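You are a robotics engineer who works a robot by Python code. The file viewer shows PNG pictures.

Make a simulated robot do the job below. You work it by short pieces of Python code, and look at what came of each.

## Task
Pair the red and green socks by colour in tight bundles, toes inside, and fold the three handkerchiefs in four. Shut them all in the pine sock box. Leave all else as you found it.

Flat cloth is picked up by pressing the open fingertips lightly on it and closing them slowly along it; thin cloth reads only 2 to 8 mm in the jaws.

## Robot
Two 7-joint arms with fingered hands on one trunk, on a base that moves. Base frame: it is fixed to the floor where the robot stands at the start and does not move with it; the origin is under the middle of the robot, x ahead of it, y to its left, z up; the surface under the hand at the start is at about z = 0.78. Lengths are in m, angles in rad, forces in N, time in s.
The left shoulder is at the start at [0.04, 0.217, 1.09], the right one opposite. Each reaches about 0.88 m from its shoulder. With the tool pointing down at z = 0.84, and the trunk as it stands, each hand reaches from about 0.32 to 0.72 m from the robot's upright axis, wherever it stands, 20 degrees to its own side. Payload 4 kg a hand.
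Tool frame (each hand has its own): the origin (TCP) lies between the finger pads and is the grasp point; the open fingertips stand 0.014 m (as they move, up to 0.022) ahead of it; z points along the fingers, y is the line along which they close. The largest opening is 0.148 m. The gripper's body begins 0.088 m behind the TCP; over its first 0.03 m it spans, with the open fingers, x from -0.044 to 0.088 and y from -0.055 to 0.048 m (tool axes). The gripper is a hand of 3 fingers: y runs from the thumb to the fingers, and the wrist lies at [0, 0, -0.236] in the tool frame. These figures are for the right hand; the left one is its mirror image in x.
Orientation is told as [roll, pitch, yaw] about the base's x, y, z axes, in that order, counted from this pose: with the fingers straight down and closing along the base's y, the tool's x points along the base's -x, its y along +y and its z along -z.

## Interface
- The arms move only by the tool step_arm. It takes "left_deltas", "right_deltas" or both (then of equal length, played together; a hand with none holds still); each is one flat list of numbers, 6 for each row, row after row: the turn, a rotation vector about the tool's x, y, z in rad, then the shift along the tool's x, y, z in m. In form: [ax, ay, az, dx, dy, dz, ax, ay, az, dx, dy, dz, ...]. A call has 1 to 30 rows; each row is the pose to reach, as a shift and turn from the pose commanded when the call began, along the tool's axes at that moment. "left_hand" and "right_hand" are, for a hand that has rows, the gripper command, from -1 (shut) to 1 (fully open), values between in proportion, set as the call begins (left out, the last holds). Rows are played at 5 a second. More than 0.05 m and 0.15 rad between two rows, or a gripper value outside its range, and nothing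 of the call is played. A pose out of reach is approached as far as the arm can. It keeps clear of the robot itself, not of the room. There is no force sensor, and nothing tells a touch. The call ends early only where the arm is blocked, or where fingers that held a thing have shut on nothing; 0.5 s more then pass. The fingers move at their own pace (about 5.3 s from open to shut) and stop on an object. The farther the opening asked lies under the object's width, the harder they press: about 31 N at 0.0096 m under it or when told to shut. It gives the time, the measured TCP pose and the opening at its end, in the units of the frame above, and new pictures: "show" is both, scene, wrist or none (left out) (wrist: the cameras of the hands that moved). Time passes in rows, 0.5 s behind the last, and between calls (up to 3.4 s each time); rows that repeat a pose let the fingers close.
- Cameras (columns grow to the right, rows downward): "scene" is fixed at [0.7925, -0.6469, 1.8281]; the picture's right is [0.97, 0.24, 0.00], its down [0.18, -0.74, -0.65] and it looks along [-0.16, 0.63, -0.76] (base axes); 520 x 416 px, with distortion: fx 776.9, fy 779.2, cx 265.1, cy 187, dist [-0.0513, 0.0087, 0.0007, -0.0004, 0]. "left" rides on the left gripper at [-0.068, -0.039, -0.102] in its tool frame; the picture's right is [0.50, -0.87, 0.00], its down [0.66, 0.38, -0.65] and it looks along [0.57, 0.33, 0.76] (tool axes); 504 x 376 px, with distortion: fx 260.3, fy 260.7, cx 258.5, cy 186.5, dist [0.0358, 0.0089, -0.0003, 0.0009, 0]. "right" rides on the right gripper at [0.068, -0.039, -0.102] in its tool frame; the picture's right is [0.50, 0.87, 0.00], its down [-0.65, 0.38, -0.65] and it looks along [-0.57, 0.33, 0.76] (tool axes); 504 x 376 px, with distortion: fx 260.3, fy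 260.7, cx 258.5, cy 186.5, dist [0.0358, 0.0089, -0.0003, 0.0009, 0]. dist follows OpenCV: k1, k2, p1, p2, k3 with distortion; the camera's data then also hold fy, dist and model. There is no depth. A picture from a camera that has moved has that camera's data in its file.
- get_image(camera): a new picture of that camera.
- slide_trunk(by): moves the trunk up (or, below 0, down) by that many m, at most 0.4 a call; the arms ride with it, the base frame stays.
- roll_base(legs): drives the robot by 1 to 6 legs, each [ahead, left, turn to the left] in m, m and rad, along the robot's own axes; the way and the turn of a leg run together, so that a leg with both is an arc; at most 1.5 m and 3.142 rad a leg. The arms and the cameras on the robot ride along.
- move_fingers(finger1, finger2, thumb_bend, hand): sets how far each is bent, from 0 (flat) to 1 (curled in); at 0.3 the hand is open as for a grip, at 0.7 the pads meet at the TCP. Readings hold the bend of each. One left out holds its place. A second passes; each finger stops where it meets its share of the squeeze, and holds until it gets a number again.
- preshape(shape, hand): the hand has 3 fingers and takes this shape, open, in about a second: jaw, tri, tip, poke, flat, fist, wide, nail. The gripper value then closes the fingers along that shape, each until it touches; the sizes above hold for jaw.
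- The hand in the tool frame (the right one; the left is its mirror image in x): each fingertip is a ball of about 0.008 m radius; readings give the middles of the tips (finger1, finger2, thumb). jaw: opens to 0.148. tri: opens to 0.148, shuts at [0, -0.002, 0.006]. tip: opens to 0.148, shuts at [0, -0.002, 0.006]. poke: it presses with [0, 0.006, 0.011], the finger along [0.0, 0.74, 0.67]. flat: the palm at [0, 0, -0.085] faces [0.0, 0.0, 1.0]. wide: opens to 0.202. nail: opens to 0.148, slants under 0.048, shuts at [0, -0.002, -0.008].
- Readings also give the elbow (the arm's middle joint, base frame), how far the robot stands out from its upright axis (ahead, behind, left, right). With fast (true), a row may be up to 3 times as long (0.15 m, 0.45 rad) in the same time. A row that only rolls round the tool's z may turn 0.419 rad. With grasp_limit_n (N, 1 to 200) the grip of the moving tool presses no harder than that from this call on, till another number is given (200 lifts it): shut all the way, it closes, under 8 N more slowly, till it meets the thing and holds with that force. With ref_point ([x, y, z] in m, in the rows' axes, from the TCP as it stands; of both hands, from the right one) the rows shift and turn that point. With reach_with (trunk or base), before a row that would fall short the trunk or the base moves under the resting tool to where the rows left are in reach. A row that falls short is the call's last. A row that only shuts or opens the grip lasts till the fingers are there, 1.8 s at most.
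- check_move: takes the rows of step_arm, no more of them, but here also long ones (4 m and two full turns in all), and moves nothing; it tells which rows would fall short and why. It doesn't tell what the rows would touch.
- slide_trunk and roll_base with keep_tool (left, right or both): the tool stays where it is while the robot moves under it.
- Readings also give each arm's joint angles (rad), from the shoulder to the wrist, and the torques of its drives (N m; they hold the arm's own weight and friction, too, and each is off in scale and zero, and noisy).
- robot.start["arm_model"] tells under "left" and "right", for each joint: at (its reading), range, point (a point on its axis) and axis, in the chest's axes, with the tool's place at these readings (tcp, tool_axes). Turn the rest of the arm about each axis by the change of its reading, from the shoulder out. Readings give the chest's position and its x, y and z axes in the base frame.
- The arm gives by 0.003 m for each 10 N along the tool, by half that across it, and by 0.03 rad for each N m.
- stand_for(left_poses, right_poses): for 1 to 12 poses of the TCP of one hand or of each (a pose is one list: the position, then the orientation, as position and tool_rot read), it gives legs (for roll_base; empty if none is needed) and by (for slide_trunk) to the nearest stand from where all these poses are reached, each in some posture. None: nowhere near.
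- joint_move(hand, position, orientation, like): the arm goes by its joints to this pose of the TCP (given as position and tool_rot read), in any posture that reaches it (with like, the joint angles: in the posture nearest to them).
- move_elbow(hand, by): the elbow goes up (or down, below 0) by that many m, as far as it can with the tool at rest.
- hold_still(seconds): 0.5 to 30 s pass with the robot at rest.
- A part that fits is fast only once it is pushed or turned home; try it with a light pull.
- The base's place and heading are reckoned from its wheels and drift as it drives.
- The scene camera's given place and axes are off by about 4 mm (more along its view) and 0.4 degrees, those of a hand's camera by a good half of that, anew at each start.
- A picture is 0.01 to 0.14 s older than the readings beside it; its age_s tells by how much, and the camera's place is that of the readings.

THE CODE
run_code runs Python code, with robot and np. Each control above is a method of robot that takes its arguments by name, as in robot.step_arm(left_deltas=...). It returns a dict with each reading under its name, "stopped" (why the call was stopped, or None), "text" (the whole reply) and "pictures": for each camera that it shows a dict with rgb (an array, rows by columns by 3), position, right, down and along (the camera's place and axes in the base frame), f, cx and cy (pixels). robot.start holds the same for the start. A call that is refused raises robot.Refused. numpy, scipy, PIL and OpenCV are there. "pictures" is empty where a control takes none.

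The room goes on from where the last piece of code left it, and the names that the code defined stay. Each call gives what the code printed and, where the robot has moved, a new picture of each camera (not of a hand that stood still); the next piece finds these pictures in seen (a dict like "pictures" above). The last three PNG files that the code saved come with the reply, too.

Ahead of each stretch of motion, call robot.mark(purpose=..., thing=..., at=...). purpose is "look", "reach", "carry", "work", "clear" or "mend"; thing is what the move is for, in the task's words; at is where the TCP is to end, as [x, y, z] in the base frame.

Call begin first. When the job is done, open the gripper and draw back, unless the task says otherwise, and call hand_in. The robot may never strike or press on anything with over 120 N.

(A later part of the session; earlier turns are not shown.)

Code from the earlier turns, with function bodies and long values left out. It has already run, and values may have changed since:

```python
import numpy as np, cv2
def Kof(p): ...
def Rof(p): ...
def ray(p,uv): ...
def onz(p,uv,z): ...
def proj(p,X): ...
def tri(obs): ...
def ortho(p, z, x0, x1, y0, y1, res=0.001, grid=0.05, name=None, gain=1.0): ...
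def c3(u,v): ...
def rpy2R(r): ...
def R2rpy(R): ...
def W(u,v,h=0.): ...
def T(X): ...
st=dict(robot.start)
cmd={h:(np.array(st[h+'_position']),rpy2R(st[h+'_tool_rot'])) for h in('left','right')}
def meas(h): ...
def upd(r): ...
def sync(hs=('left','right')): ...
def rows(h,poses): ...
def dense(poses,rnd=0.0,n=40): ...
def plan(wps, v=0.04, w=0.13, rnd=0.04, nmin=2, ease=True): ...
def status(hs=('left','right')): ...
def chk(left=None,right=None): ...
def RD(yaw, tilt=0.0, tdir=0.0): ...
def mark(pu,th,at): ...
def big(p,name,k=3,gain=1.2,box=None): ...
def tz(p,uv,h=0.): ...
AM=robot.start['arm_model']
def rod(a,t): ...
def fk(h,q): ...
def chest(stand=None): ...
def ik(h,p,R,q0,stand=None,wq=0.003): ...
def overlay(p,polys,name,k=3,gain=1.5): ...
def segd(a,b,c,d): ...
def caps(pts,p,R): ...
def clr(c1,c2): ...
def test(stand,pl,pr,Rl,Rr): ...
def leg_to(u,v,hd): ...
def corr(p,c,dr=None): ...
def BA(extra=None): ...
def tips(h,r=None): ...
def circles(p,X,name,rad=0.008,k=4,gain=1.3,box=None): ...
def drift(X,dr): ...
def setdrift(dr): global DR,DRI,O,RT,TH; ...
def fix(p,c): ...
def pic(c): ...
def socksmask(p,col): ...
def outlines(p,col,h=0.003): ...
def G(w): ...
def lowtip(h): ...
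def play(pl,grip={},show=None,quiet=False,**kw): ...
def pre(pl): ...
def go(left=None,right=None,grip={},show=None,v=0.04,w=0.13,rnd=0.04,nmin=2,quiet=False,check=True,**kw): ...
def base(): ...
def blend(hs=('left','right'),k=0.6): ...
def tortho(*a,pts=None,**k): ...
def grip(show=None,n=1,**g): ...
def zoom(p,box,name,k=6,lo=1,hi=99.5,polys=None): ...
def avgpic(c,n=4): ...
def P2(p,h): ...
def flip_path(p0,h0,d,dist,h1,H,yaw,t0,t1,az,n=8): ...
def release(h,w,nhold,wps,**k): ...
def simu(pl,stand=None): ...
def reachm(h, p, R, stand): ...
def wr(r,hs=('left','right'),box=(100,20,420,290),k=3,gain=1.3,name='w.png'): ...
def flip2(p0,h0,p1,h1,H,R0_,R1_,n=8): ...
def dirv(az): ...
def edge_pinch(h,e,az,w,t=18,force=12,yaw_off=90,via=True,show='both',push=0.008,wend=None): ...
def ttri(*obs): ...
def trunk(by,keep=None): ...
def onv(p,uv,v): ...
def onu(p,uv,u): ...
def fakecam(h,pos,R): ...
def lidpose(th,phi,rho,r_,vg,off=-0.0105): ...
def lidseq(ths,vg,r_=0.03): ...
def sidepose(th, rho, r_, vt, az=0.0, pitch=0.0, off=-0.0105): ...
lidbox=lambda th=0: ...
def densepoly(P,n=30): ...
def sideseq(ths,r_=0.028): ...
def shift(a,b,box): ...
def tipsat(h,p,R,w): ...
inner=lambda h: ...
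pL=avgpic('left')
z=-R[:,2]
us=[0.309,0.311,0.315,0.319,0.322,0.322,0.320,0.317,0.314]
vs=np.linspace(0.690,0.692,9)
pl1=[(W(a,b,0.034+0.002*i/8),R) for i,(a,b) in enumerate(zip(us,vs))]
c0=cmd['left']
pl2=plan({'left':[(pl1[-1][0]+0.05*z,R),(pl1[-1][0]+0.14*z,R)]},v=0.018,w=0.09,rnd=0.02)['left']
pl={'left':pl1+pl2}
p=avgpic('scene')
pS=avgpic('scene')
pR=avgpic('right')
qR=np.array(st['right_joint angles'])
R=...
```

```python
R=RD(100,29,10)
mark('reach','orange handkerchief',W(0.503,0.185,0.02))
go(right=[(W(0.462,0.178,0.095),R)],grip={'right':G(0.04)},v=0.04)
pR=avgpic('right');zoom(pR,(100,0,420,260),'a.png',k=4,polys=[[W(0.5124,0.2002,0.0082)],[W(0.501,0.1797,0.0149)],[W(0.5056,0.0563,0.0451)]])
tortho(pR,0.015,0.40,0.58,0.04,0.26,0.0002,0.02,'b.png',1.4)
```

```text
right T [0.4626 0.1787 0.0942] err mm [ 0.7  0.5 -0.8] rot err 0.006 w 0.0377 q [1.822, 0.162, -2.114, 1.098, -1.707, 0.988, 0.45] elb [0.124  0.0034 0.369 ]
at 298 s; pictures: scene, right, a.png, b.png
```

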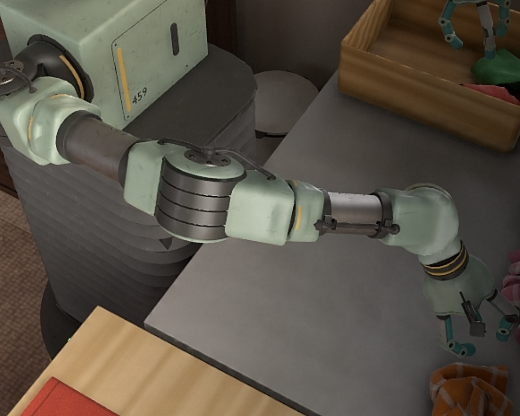

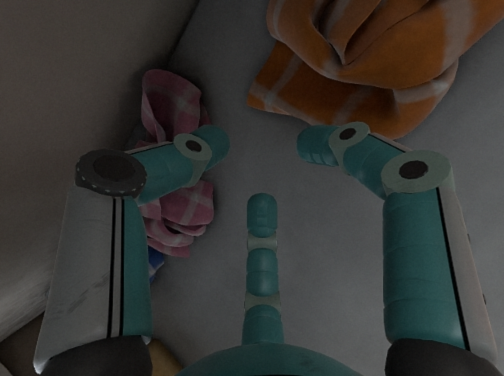

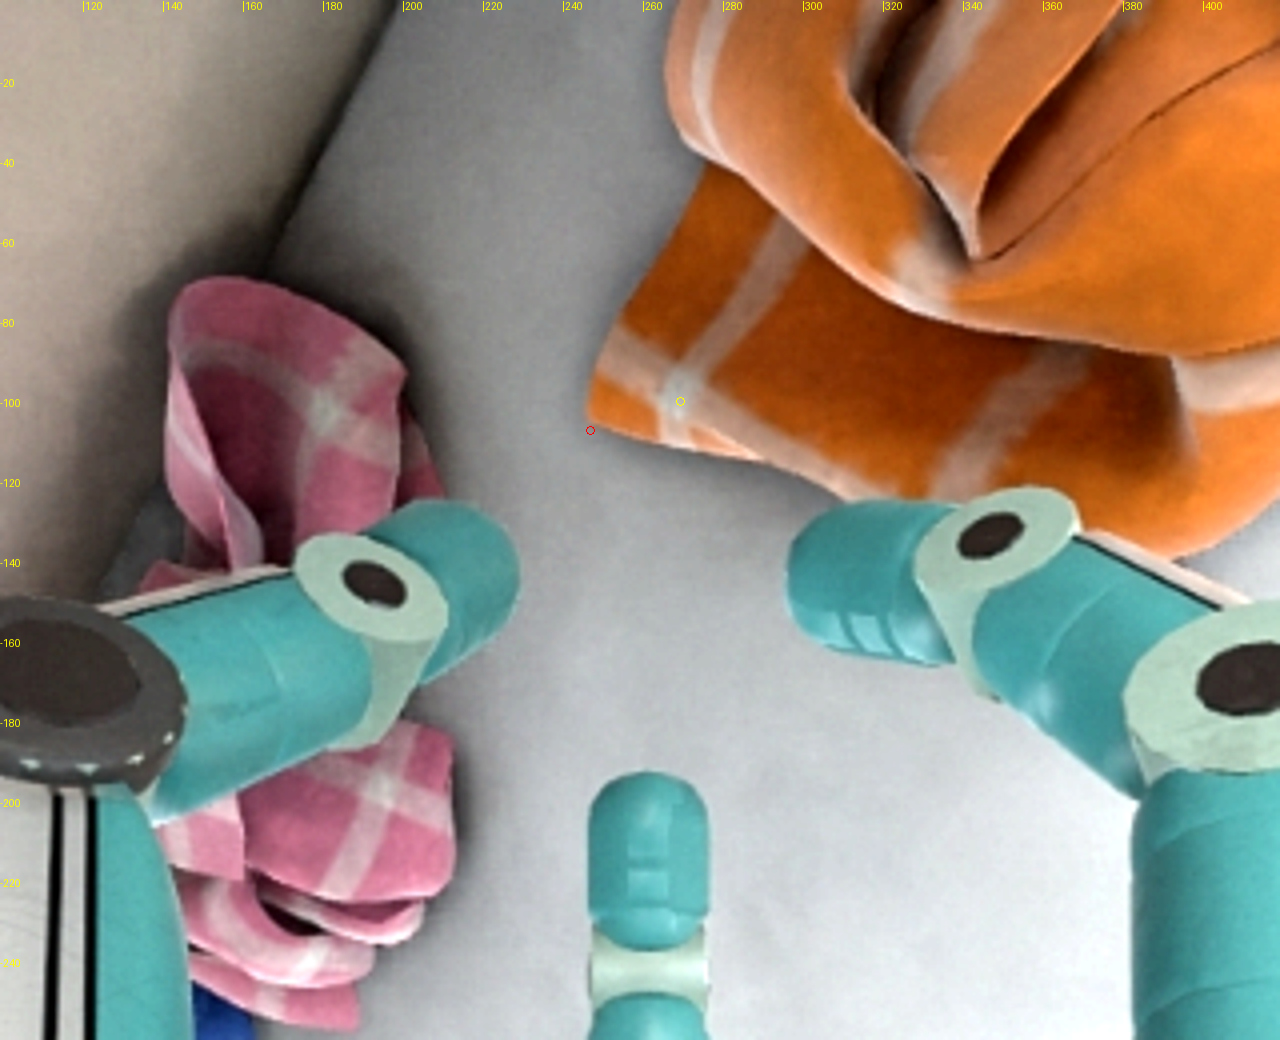

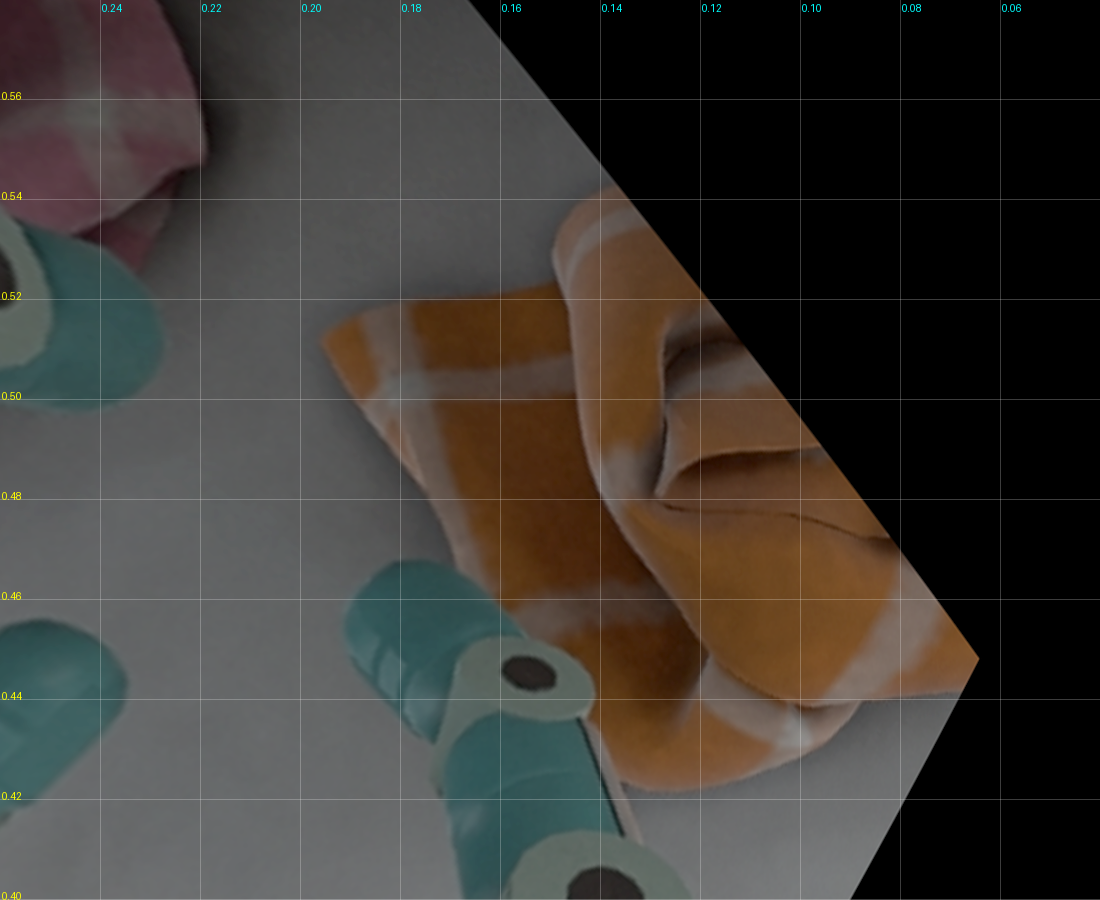

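```python
def pinch(h,c,R,w,force=15,via=0.035,dc=(0,0),press=0.0007,hs=0.0,show=None,vin=0.016):
    # c: (u,v) of the middle between the tips; lowest tip follows the surface (height hs) while closing
    def pose(w_,c_):
        X=T(tipsat(h,W(0,0,0),R,w_));m=X.mean(0)
        return W(c_[0]-m[0],c_[1]-m[1],hs+0.0102-press-X[:,2].min()),R
    p0=pose(w,c)
    wp=([(p0[0]-R[:,2]*via*0.5+np.array([0,0,via*0.5]),R)] if via else [])+[p0]
    go(**{h:wp},v=vin,w=0.08,grip={h:G(w)},rnd=0.015);print(lowtip(h))
    m=int(np.ceil(w/0.028/0.2))+1
    pl={h:[pose(w*(1-s),np.array(c)+s*np.array(dc)) for s in np.linspace(1/m,1,m)]}
    r=play(pl,grip={h:-1},grasp_limit_n=force,show=show);print(st[h+'_fingertips'],lowtip(h))
    return r
pinch('right',(0.504,0.184),R,0.0377)
pR=avgpic('right');zoom(pR,(130,20,420,260),'a.png',k=4)
pS=avgpic('scene');zoom(pS,(415,300,520,416),'b.png',k=8)
```

```text
right T [0.5027 0.1844 0.0223] err mm [1.8 0.4 1. ] rot err 0.006 w 0.037 q [1.604, 0.023, -2.068, 0.689, -1.637, 0.958, 0.209] elb [0.1377 0.0541 0.291 ]
[0.0029 0.0015 0.0228]
right T [0.5026 0.1843 0.0199] err mm [1.6 0.3 3.2] rot err 0.005 w 0.0 q [1.597, 0.021, -2.066, 0.684, -1.639, 0.949, 0.209] elb [0.1377 0.0541 0.289 ]
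[[0.0083, 0.0041, 0.0075], [-0.0063, 0.0048, 0.0082], [0.0, -0.0031, 0.0072]] [0.0034 0.0024 0.0071]
at 304 s; pictures: scene, right, a.png, b.png
```

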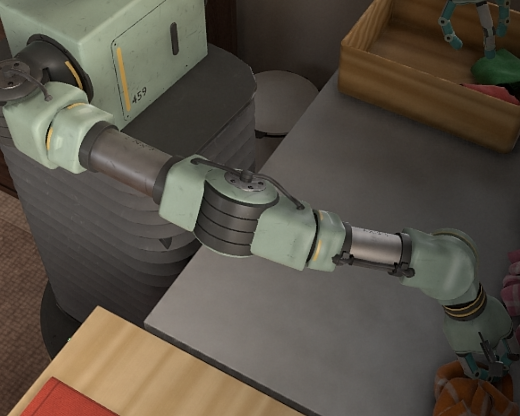

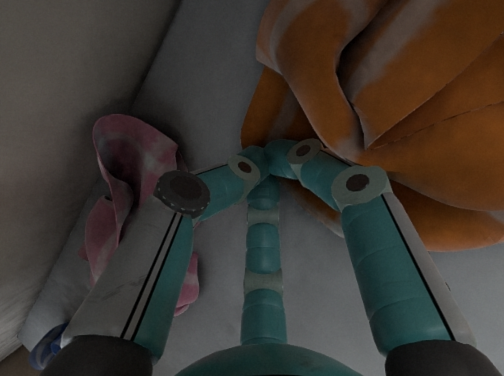

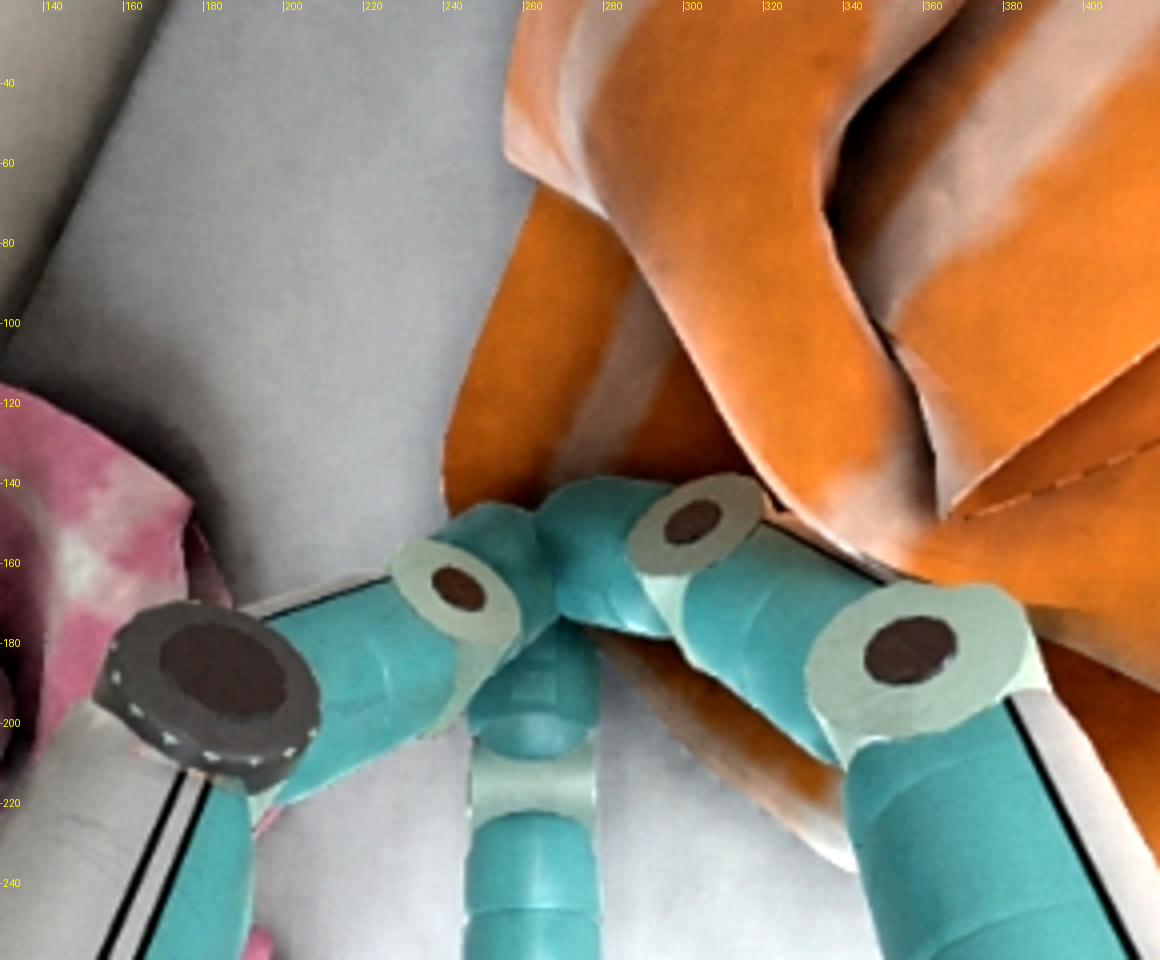

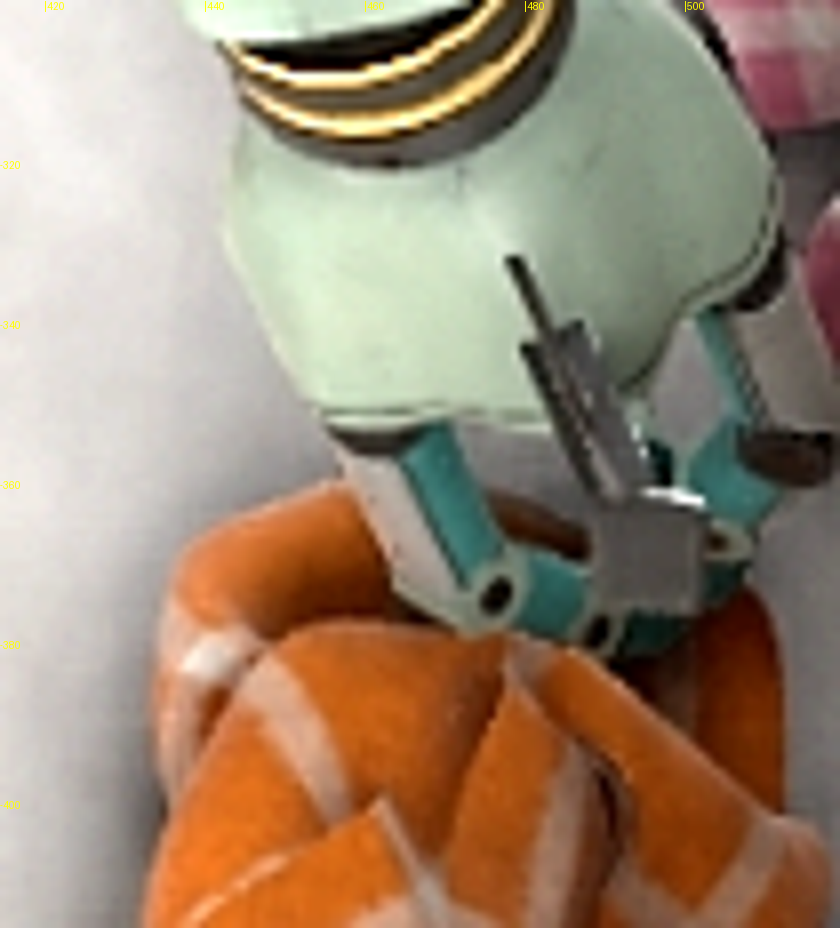

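```python
mark('carry','orange handkerchief',W(0.30,0.25,0.45))
go(right=[(W(0.49,0.185,0.05),R),(W(0.45,0.19,0.11),RD(100,25,10))],v=0.025,rnd=0.02)
pR=avgpic('right');zoom(pR,(130,20,420,260),'a.png',k=4)
pS=avgpic('scene');zoom(pS,(400,280,520,416),'b.png',k=7)
```

```text
right T [0.4502 0.1912 0.1099] err mm [ 0.5  1.1 -0.1] rot err 0.002 w 0.0 q [1.847, 0.129, -2.091, 1.058, -1.651, 1.107, 0.354] elb [0.1236 0.0158 0.379 ]
at 306 s; pictures: scene, right, a.png, b.png
```

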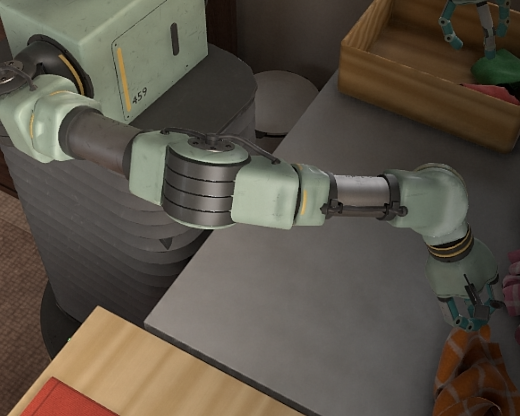

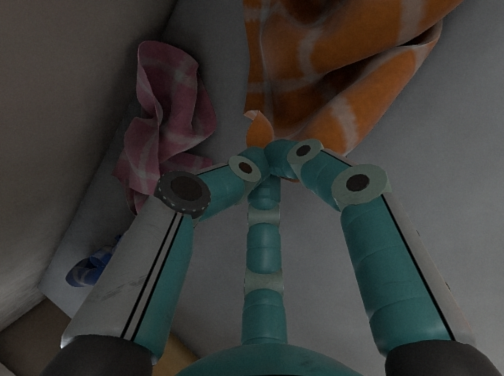

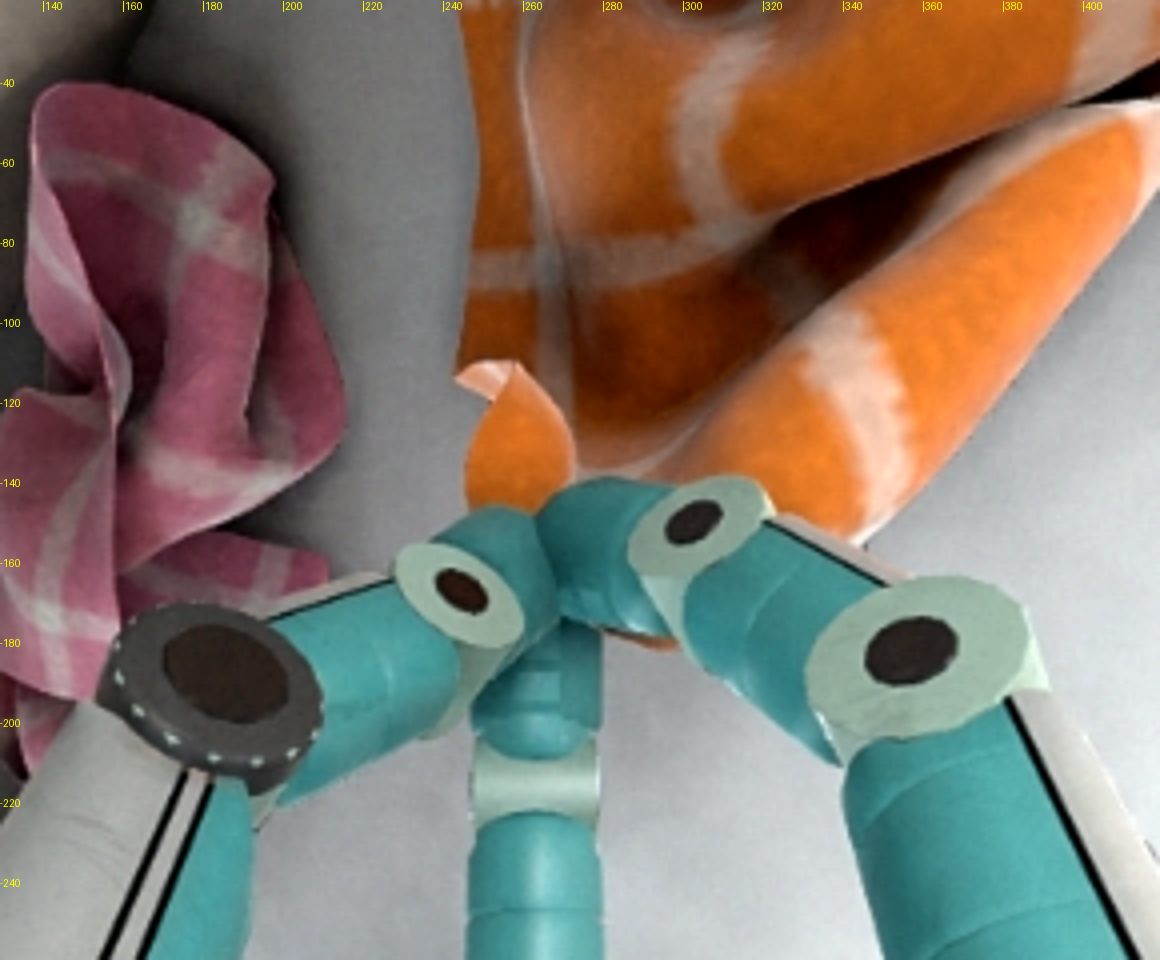

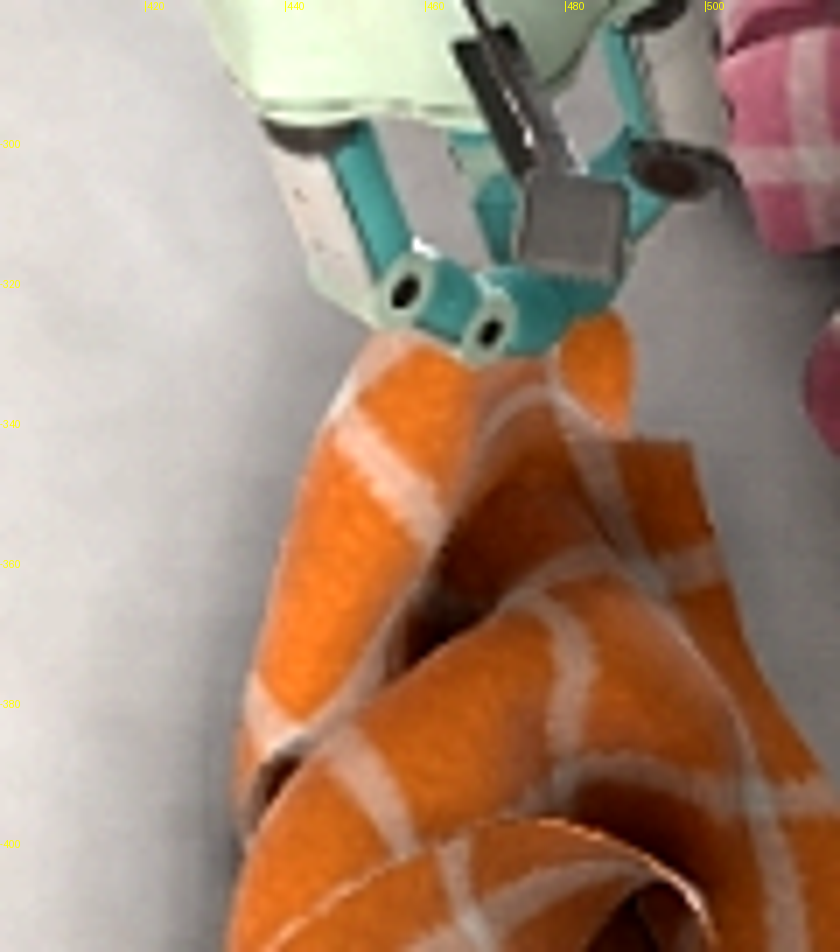

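```python
print(proj(pS,W(0.27,0.20,0.42)),proj(pS,W(0.27,0.20,0.2)),proj(pS,W(0.27,0.20,0.0)))
go(right=[(W(0.40,0.185,0.30),RD(100,30,10)),(W(0.30,0.20,0.42),RD(100,35,20))],v=0.035,rnd=0.05)
pR=avgpic('right');zoom(pR,(100,0,504,300),'a.png',k=3)
pS=avgpic('scene');zoom(pS,(300,130,520,416),'b.png',k=4,polys=[[W(0.30,0.20,h)] for h in(0,0.1,0.2,0.3,0.4)])
```

```text
[389.5744 105.4691] [370.6656 221.4875] [357.785  299.5903]
right T [0.3002 0.2015 0.4201] err mm [0.6 1.4 0.1] rot err 0.004 w 0.0 q [2.463, 0.361, -1.918, 1.492, -1.506, 1.382, 0.429] elb [-0.0099 -0.0555  0.56  ]
at 314 s; pictures: scene, right, a.png, b.png
```

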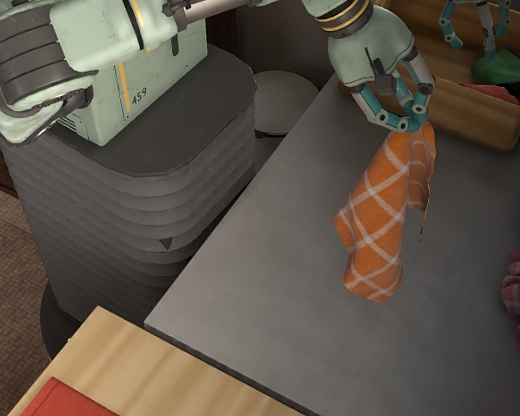

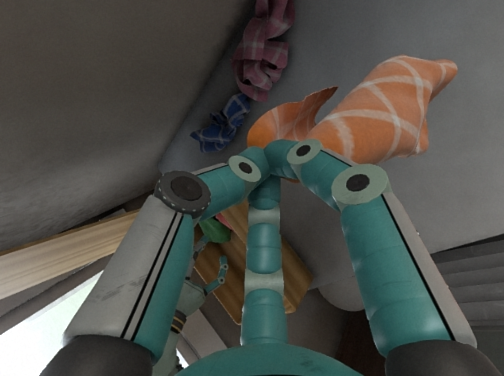

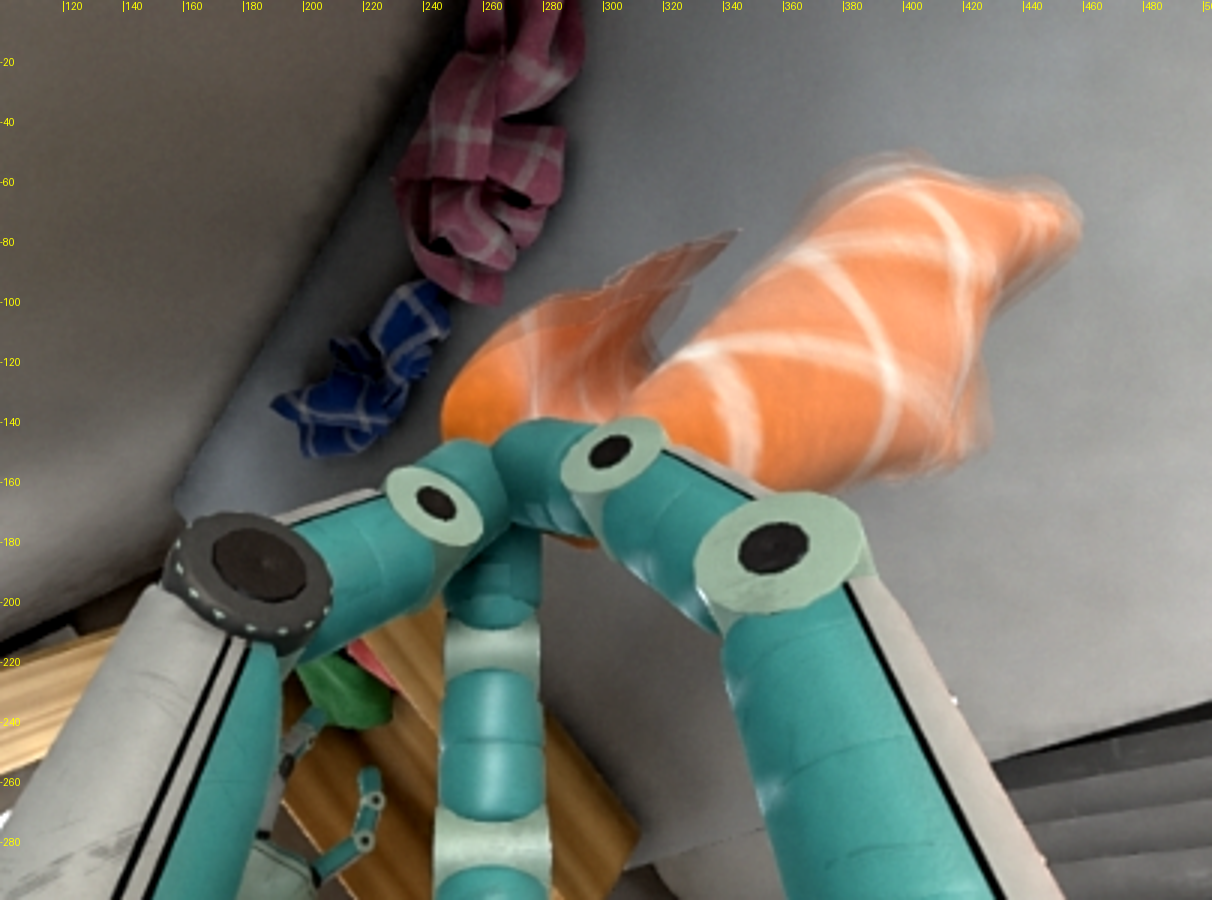

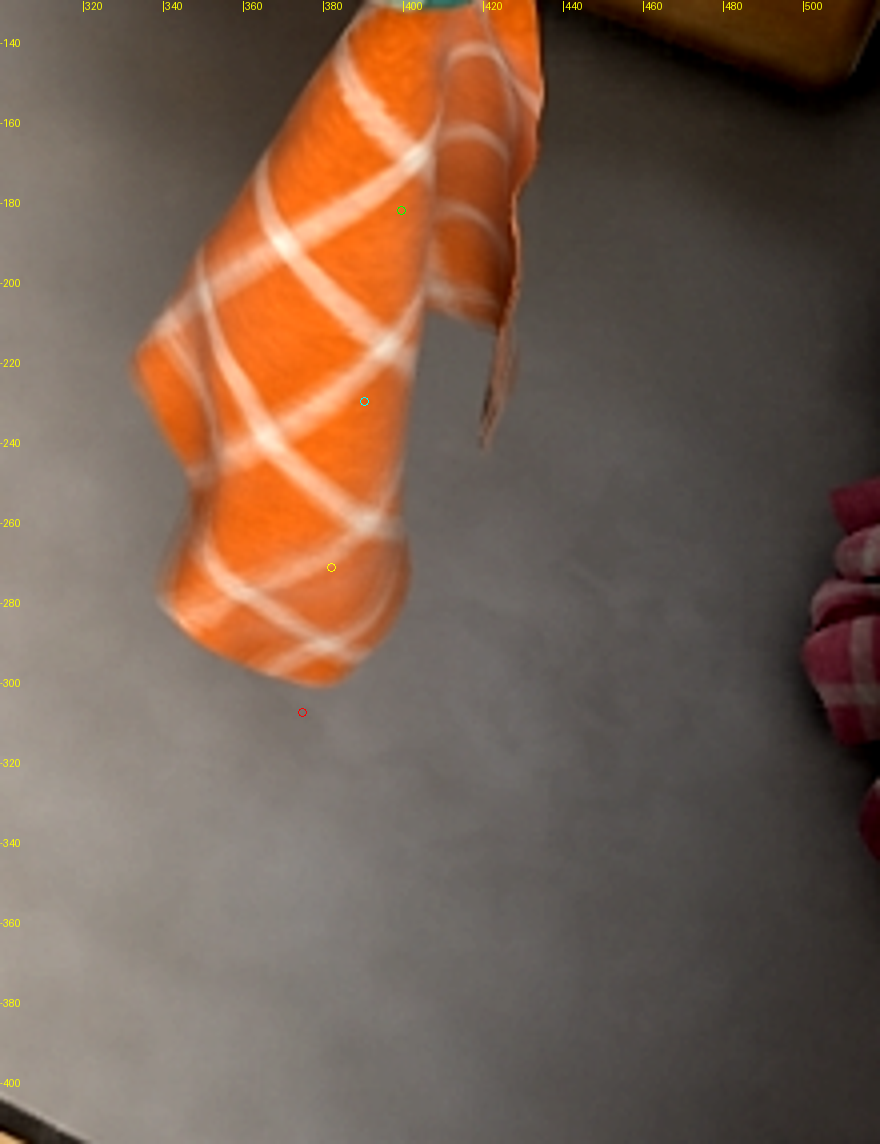

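```python
pR=pic('right');pS=pic('scene');pL=pic('left')
zoom(pR,(230,30,480,190),'a.png',k=6)
zoom(pS,(320,110,460,320),'b.png',k=6)
zoom(pL,(0,0,504,376),'c.png',k=2)
print(ttri((pS,(420,241)),(pR,(345,76.5))))
```

```text
[0.3411 0.2    0.2014] [array([-1.6,  0.2]), array([-1.9, -0.5])]
[0.3411 0.2    0.2014]
at 314 s; pictures: a.png, b.png, c.png
```

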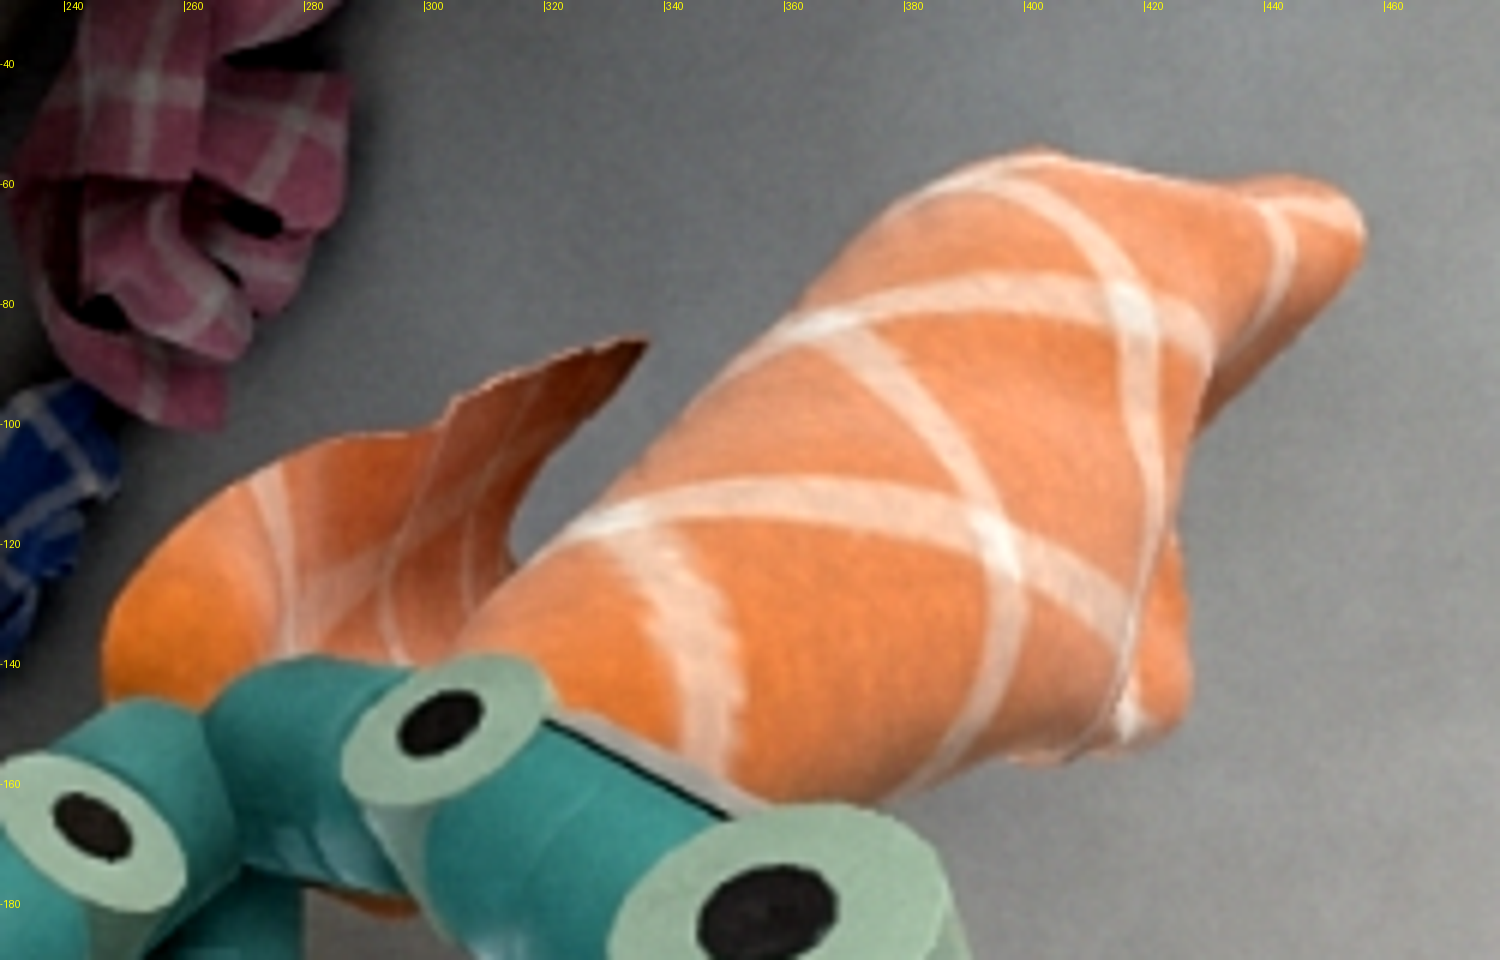

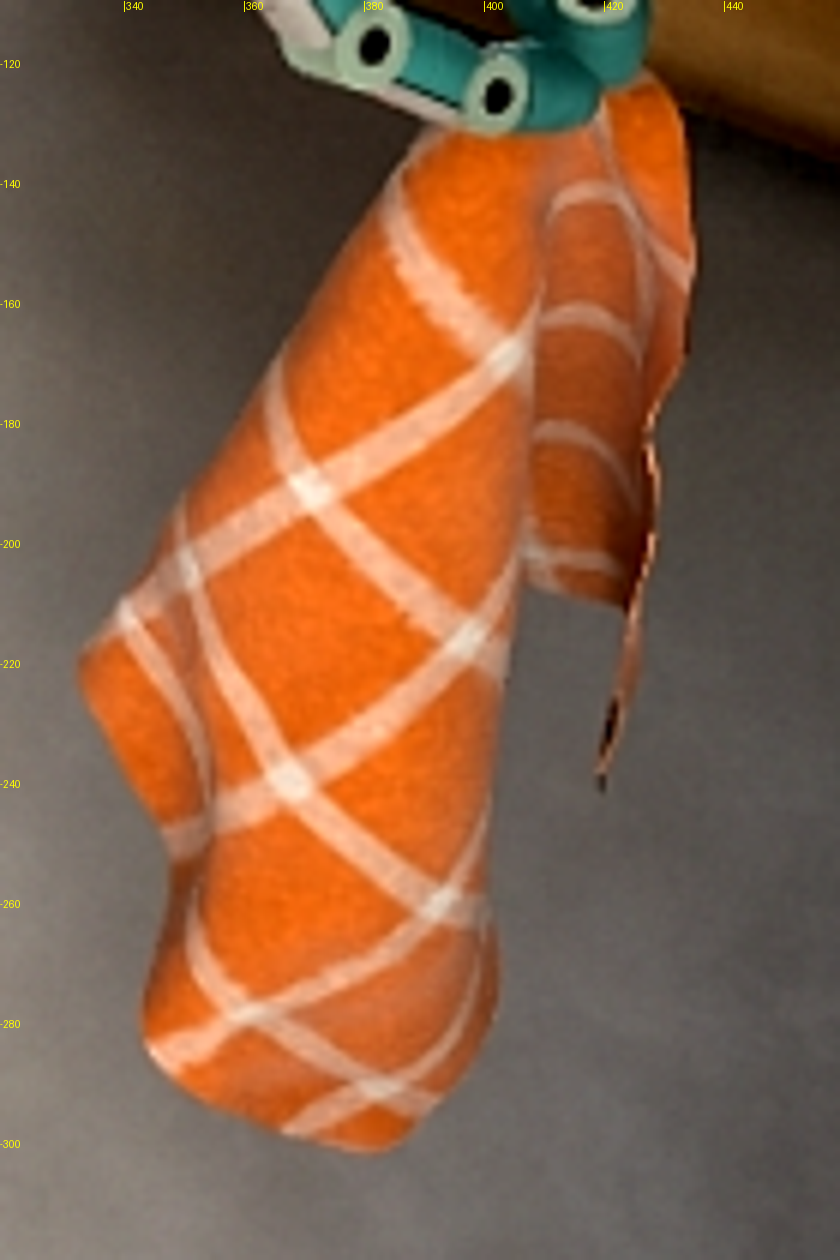

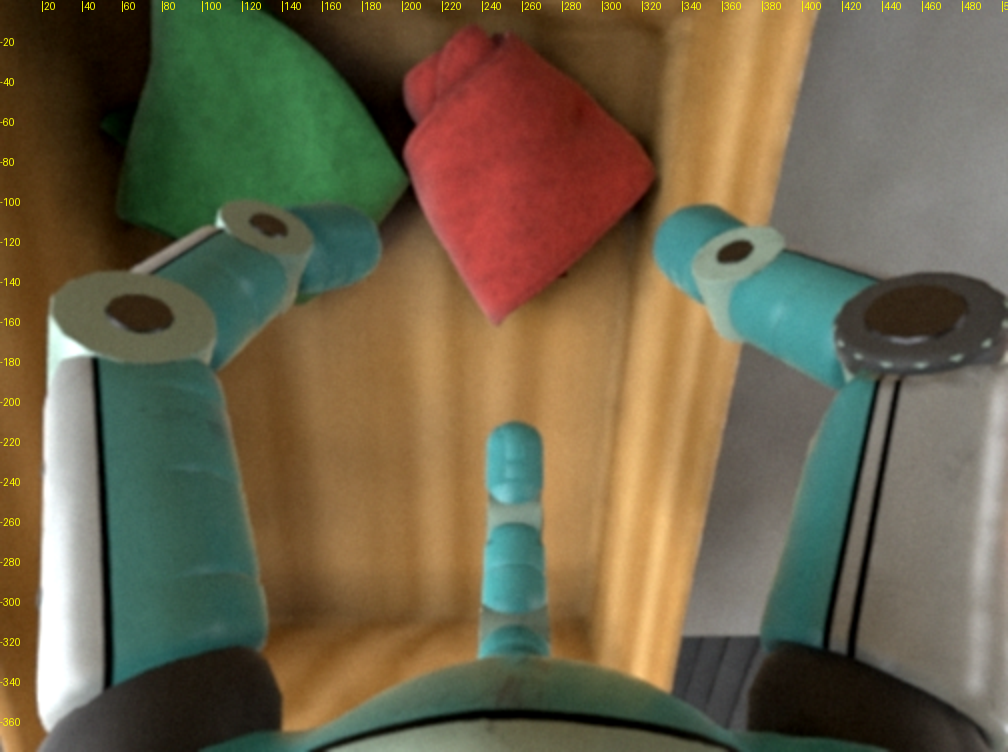

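```python
RLa=RD(105,70,-75)
mark('reach','orange handkerchief',W(0.27,0.26,0.21))
go(left=[(W(0.255,0.61,0.235),RD(60,30,-45)),(W(0.245,0.40,0.21),RLa)],grip={'left':G(0.06)},v=0.045,rnd=0.05)
pR=pic('right');pS=pic('scene');pL=pic('left')
zoom(pR,(230,30,480,190),'a.png',k=5)
zoom(pS,(300,100,460,320),'b.png',k=5)
zoom(pL,(100,0,400,300),'c.png',k=4)
```

```text
left T [0.2448 0.4006 0.2106] err mm [0.  0.7 0.6] rot err 0.002 w 0.061 q [1.48, 1.21, -1.47, 2.04, -0.97, 0.628, 0.557] elb [-0.0103  0.8147  0.281 ]
at 318 s; pictures: scene, left, a.png, b.png, c.png
```

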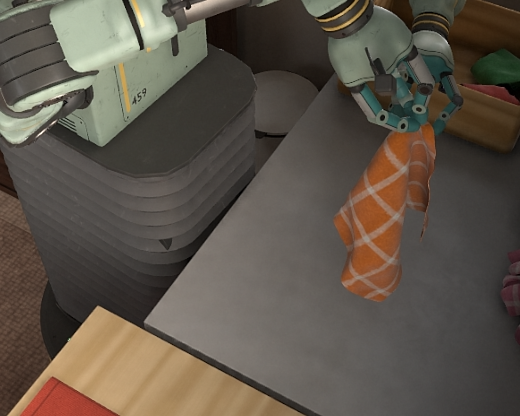

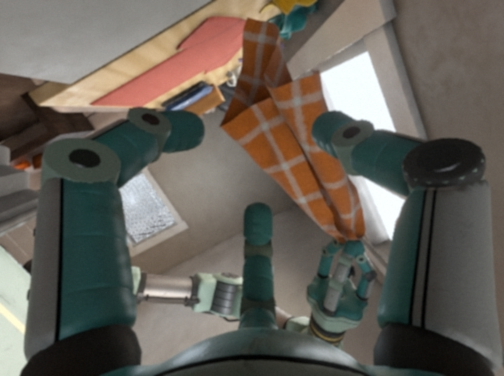

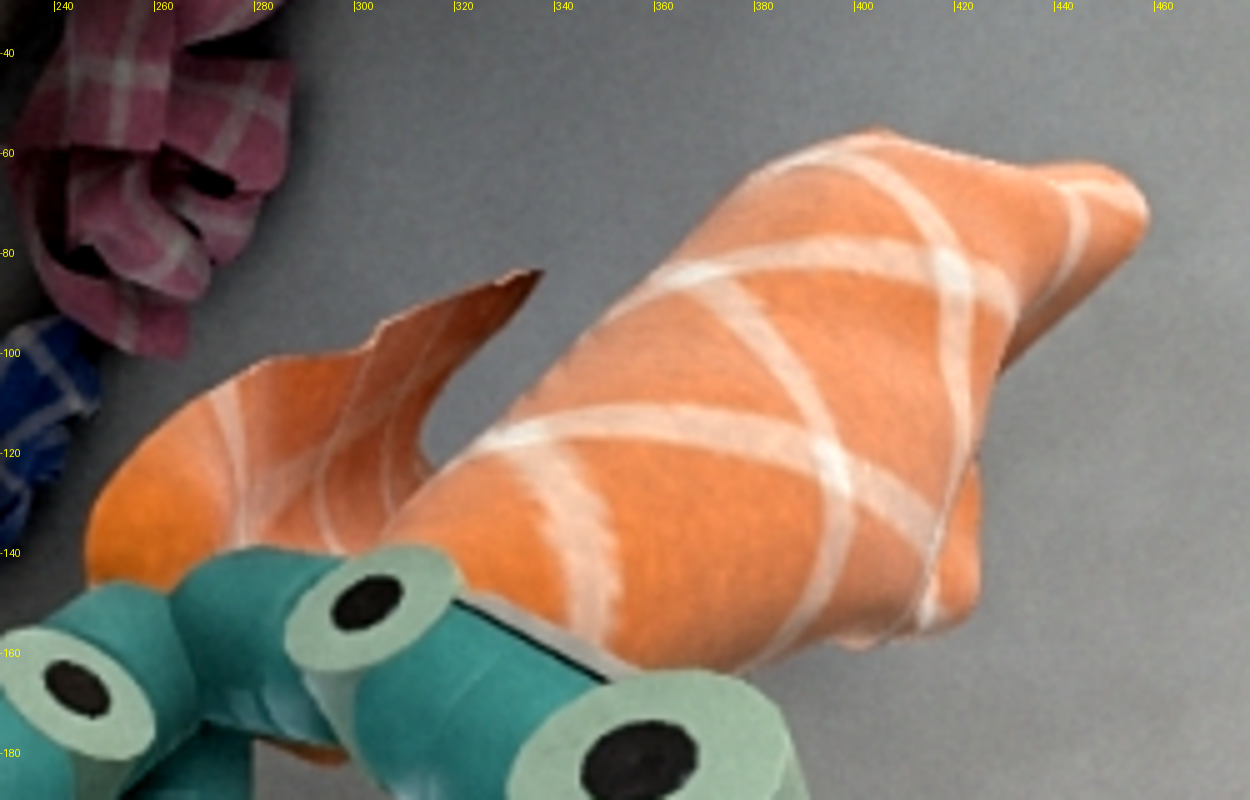

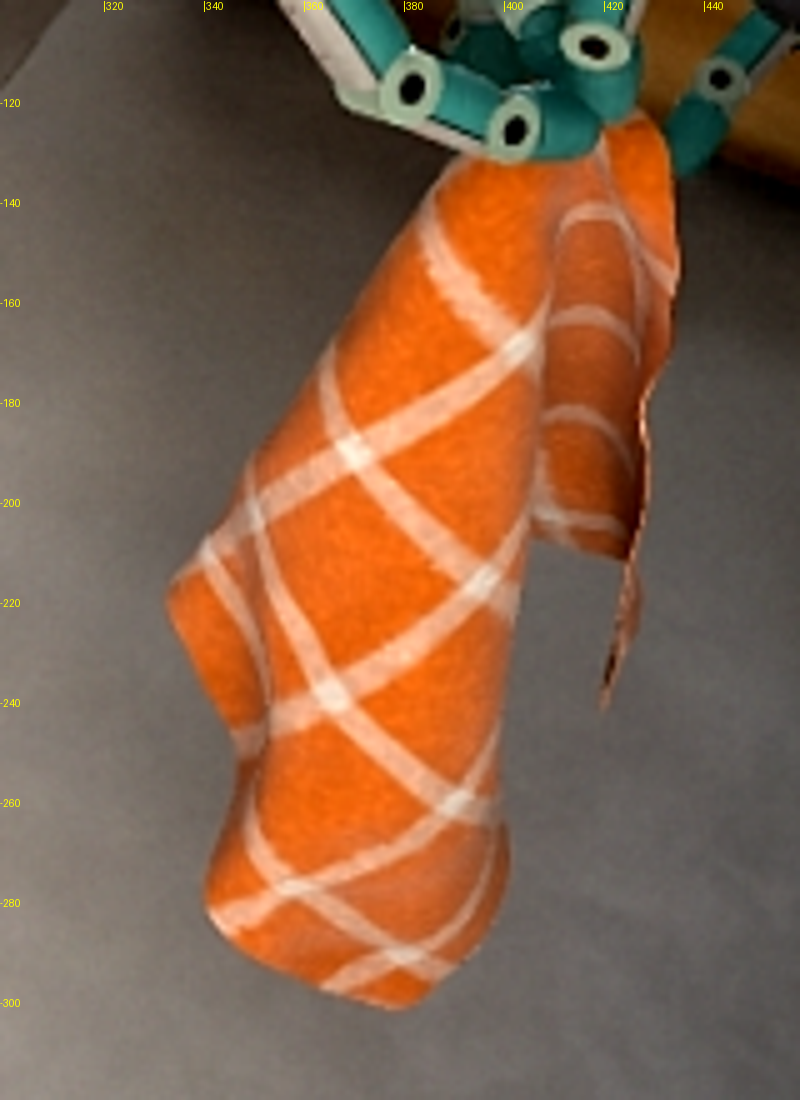

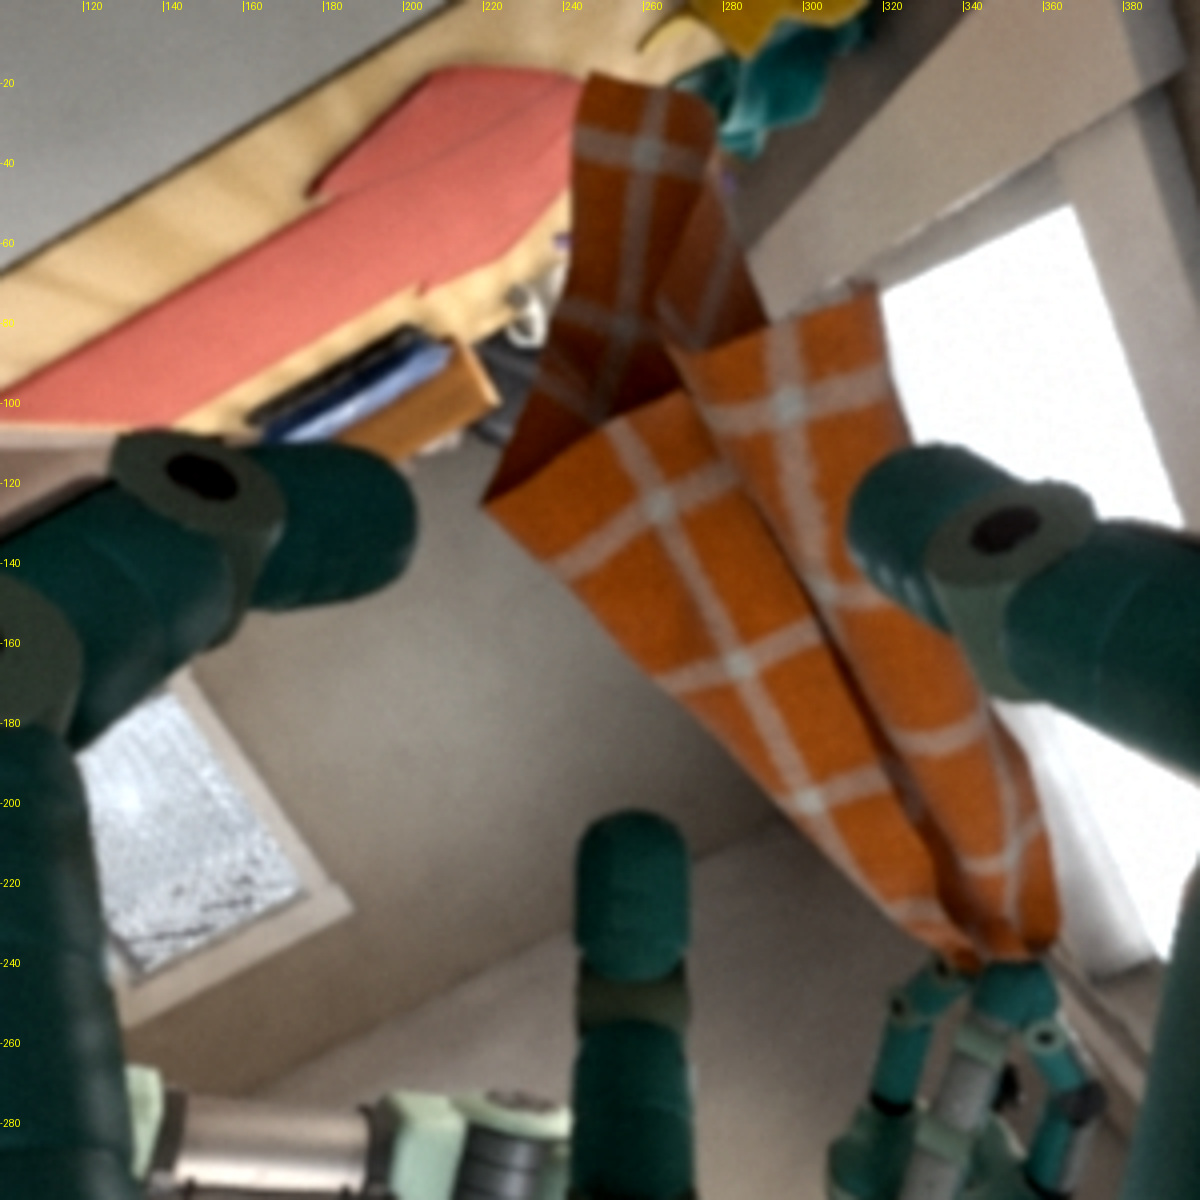

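```python
print(ttri((pS,(420,241.5)),(pR,(337.5,83.5)),(pL,(313,69))))
print('bottom',ttri((pS,(378,301)),(pL,(247,17))))
wp=[(W(0.295,0.21,0.41),RD(185,17,20)),(W(0.29,0.225,0.40),RD(268,0,20))]
pl=plan({'right':wp},v=0.03,w=0.13,rnd=0.01);print(len(pl['right']),pre(pl))
simu(pl)
```

```text
[0.3417 0.2162 0.1798] [array([0.9, 1.1]), array([-0.2,  1. ]), array([-0.7,  1. ])]
[0.3417 0.2162 0.1798]
[0.3122 0.1575 0.0882] [array([-0.9, -0.3]), array([ 1. , -0.8])]
bottom [0.3122 0.1575 0.0882]
right hand would fall short: row 22, 23, 24, 25 (row 22: joint 7 at its end (1 is at the shoulder); short by 0.001 m and 0.087 rad; another posture of the arm reaches the last pose; with reach_with the robot looks for a place from which the rows are in reach)
25 False
[(0, 0, 283), (0, 0, 283), (0, 0, 284), (0, 0, 284), (0, 0, 283), (0, 0, 283), (0, 0, 282), (0, 0, 281), (0, 0, 279), (0, 0, 278), (0, 0, 276), (0, 0, 273), (0, 0, 272), (0, 0, 272), (0, 0, 271), (0, 0, 270), (0, 0, 269), (0, 0, 268), (0, 0, 266), (0, 0, 264), (0, 1, 262), (0, 11, 260), (0, 23, 257), (0, 32, 255), (0, 36, 254)]
{'left': array([ 1.4855,  1.2002, -1.4686,  2.0229, -0.9685,  0.6412,  0.5559]), 'right': array([ 2.3259,  0.0805, -1.8939,  0.9804, -1.5699,  2.0697, -2.962 ])}
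at 318 s; pictures: scene
```

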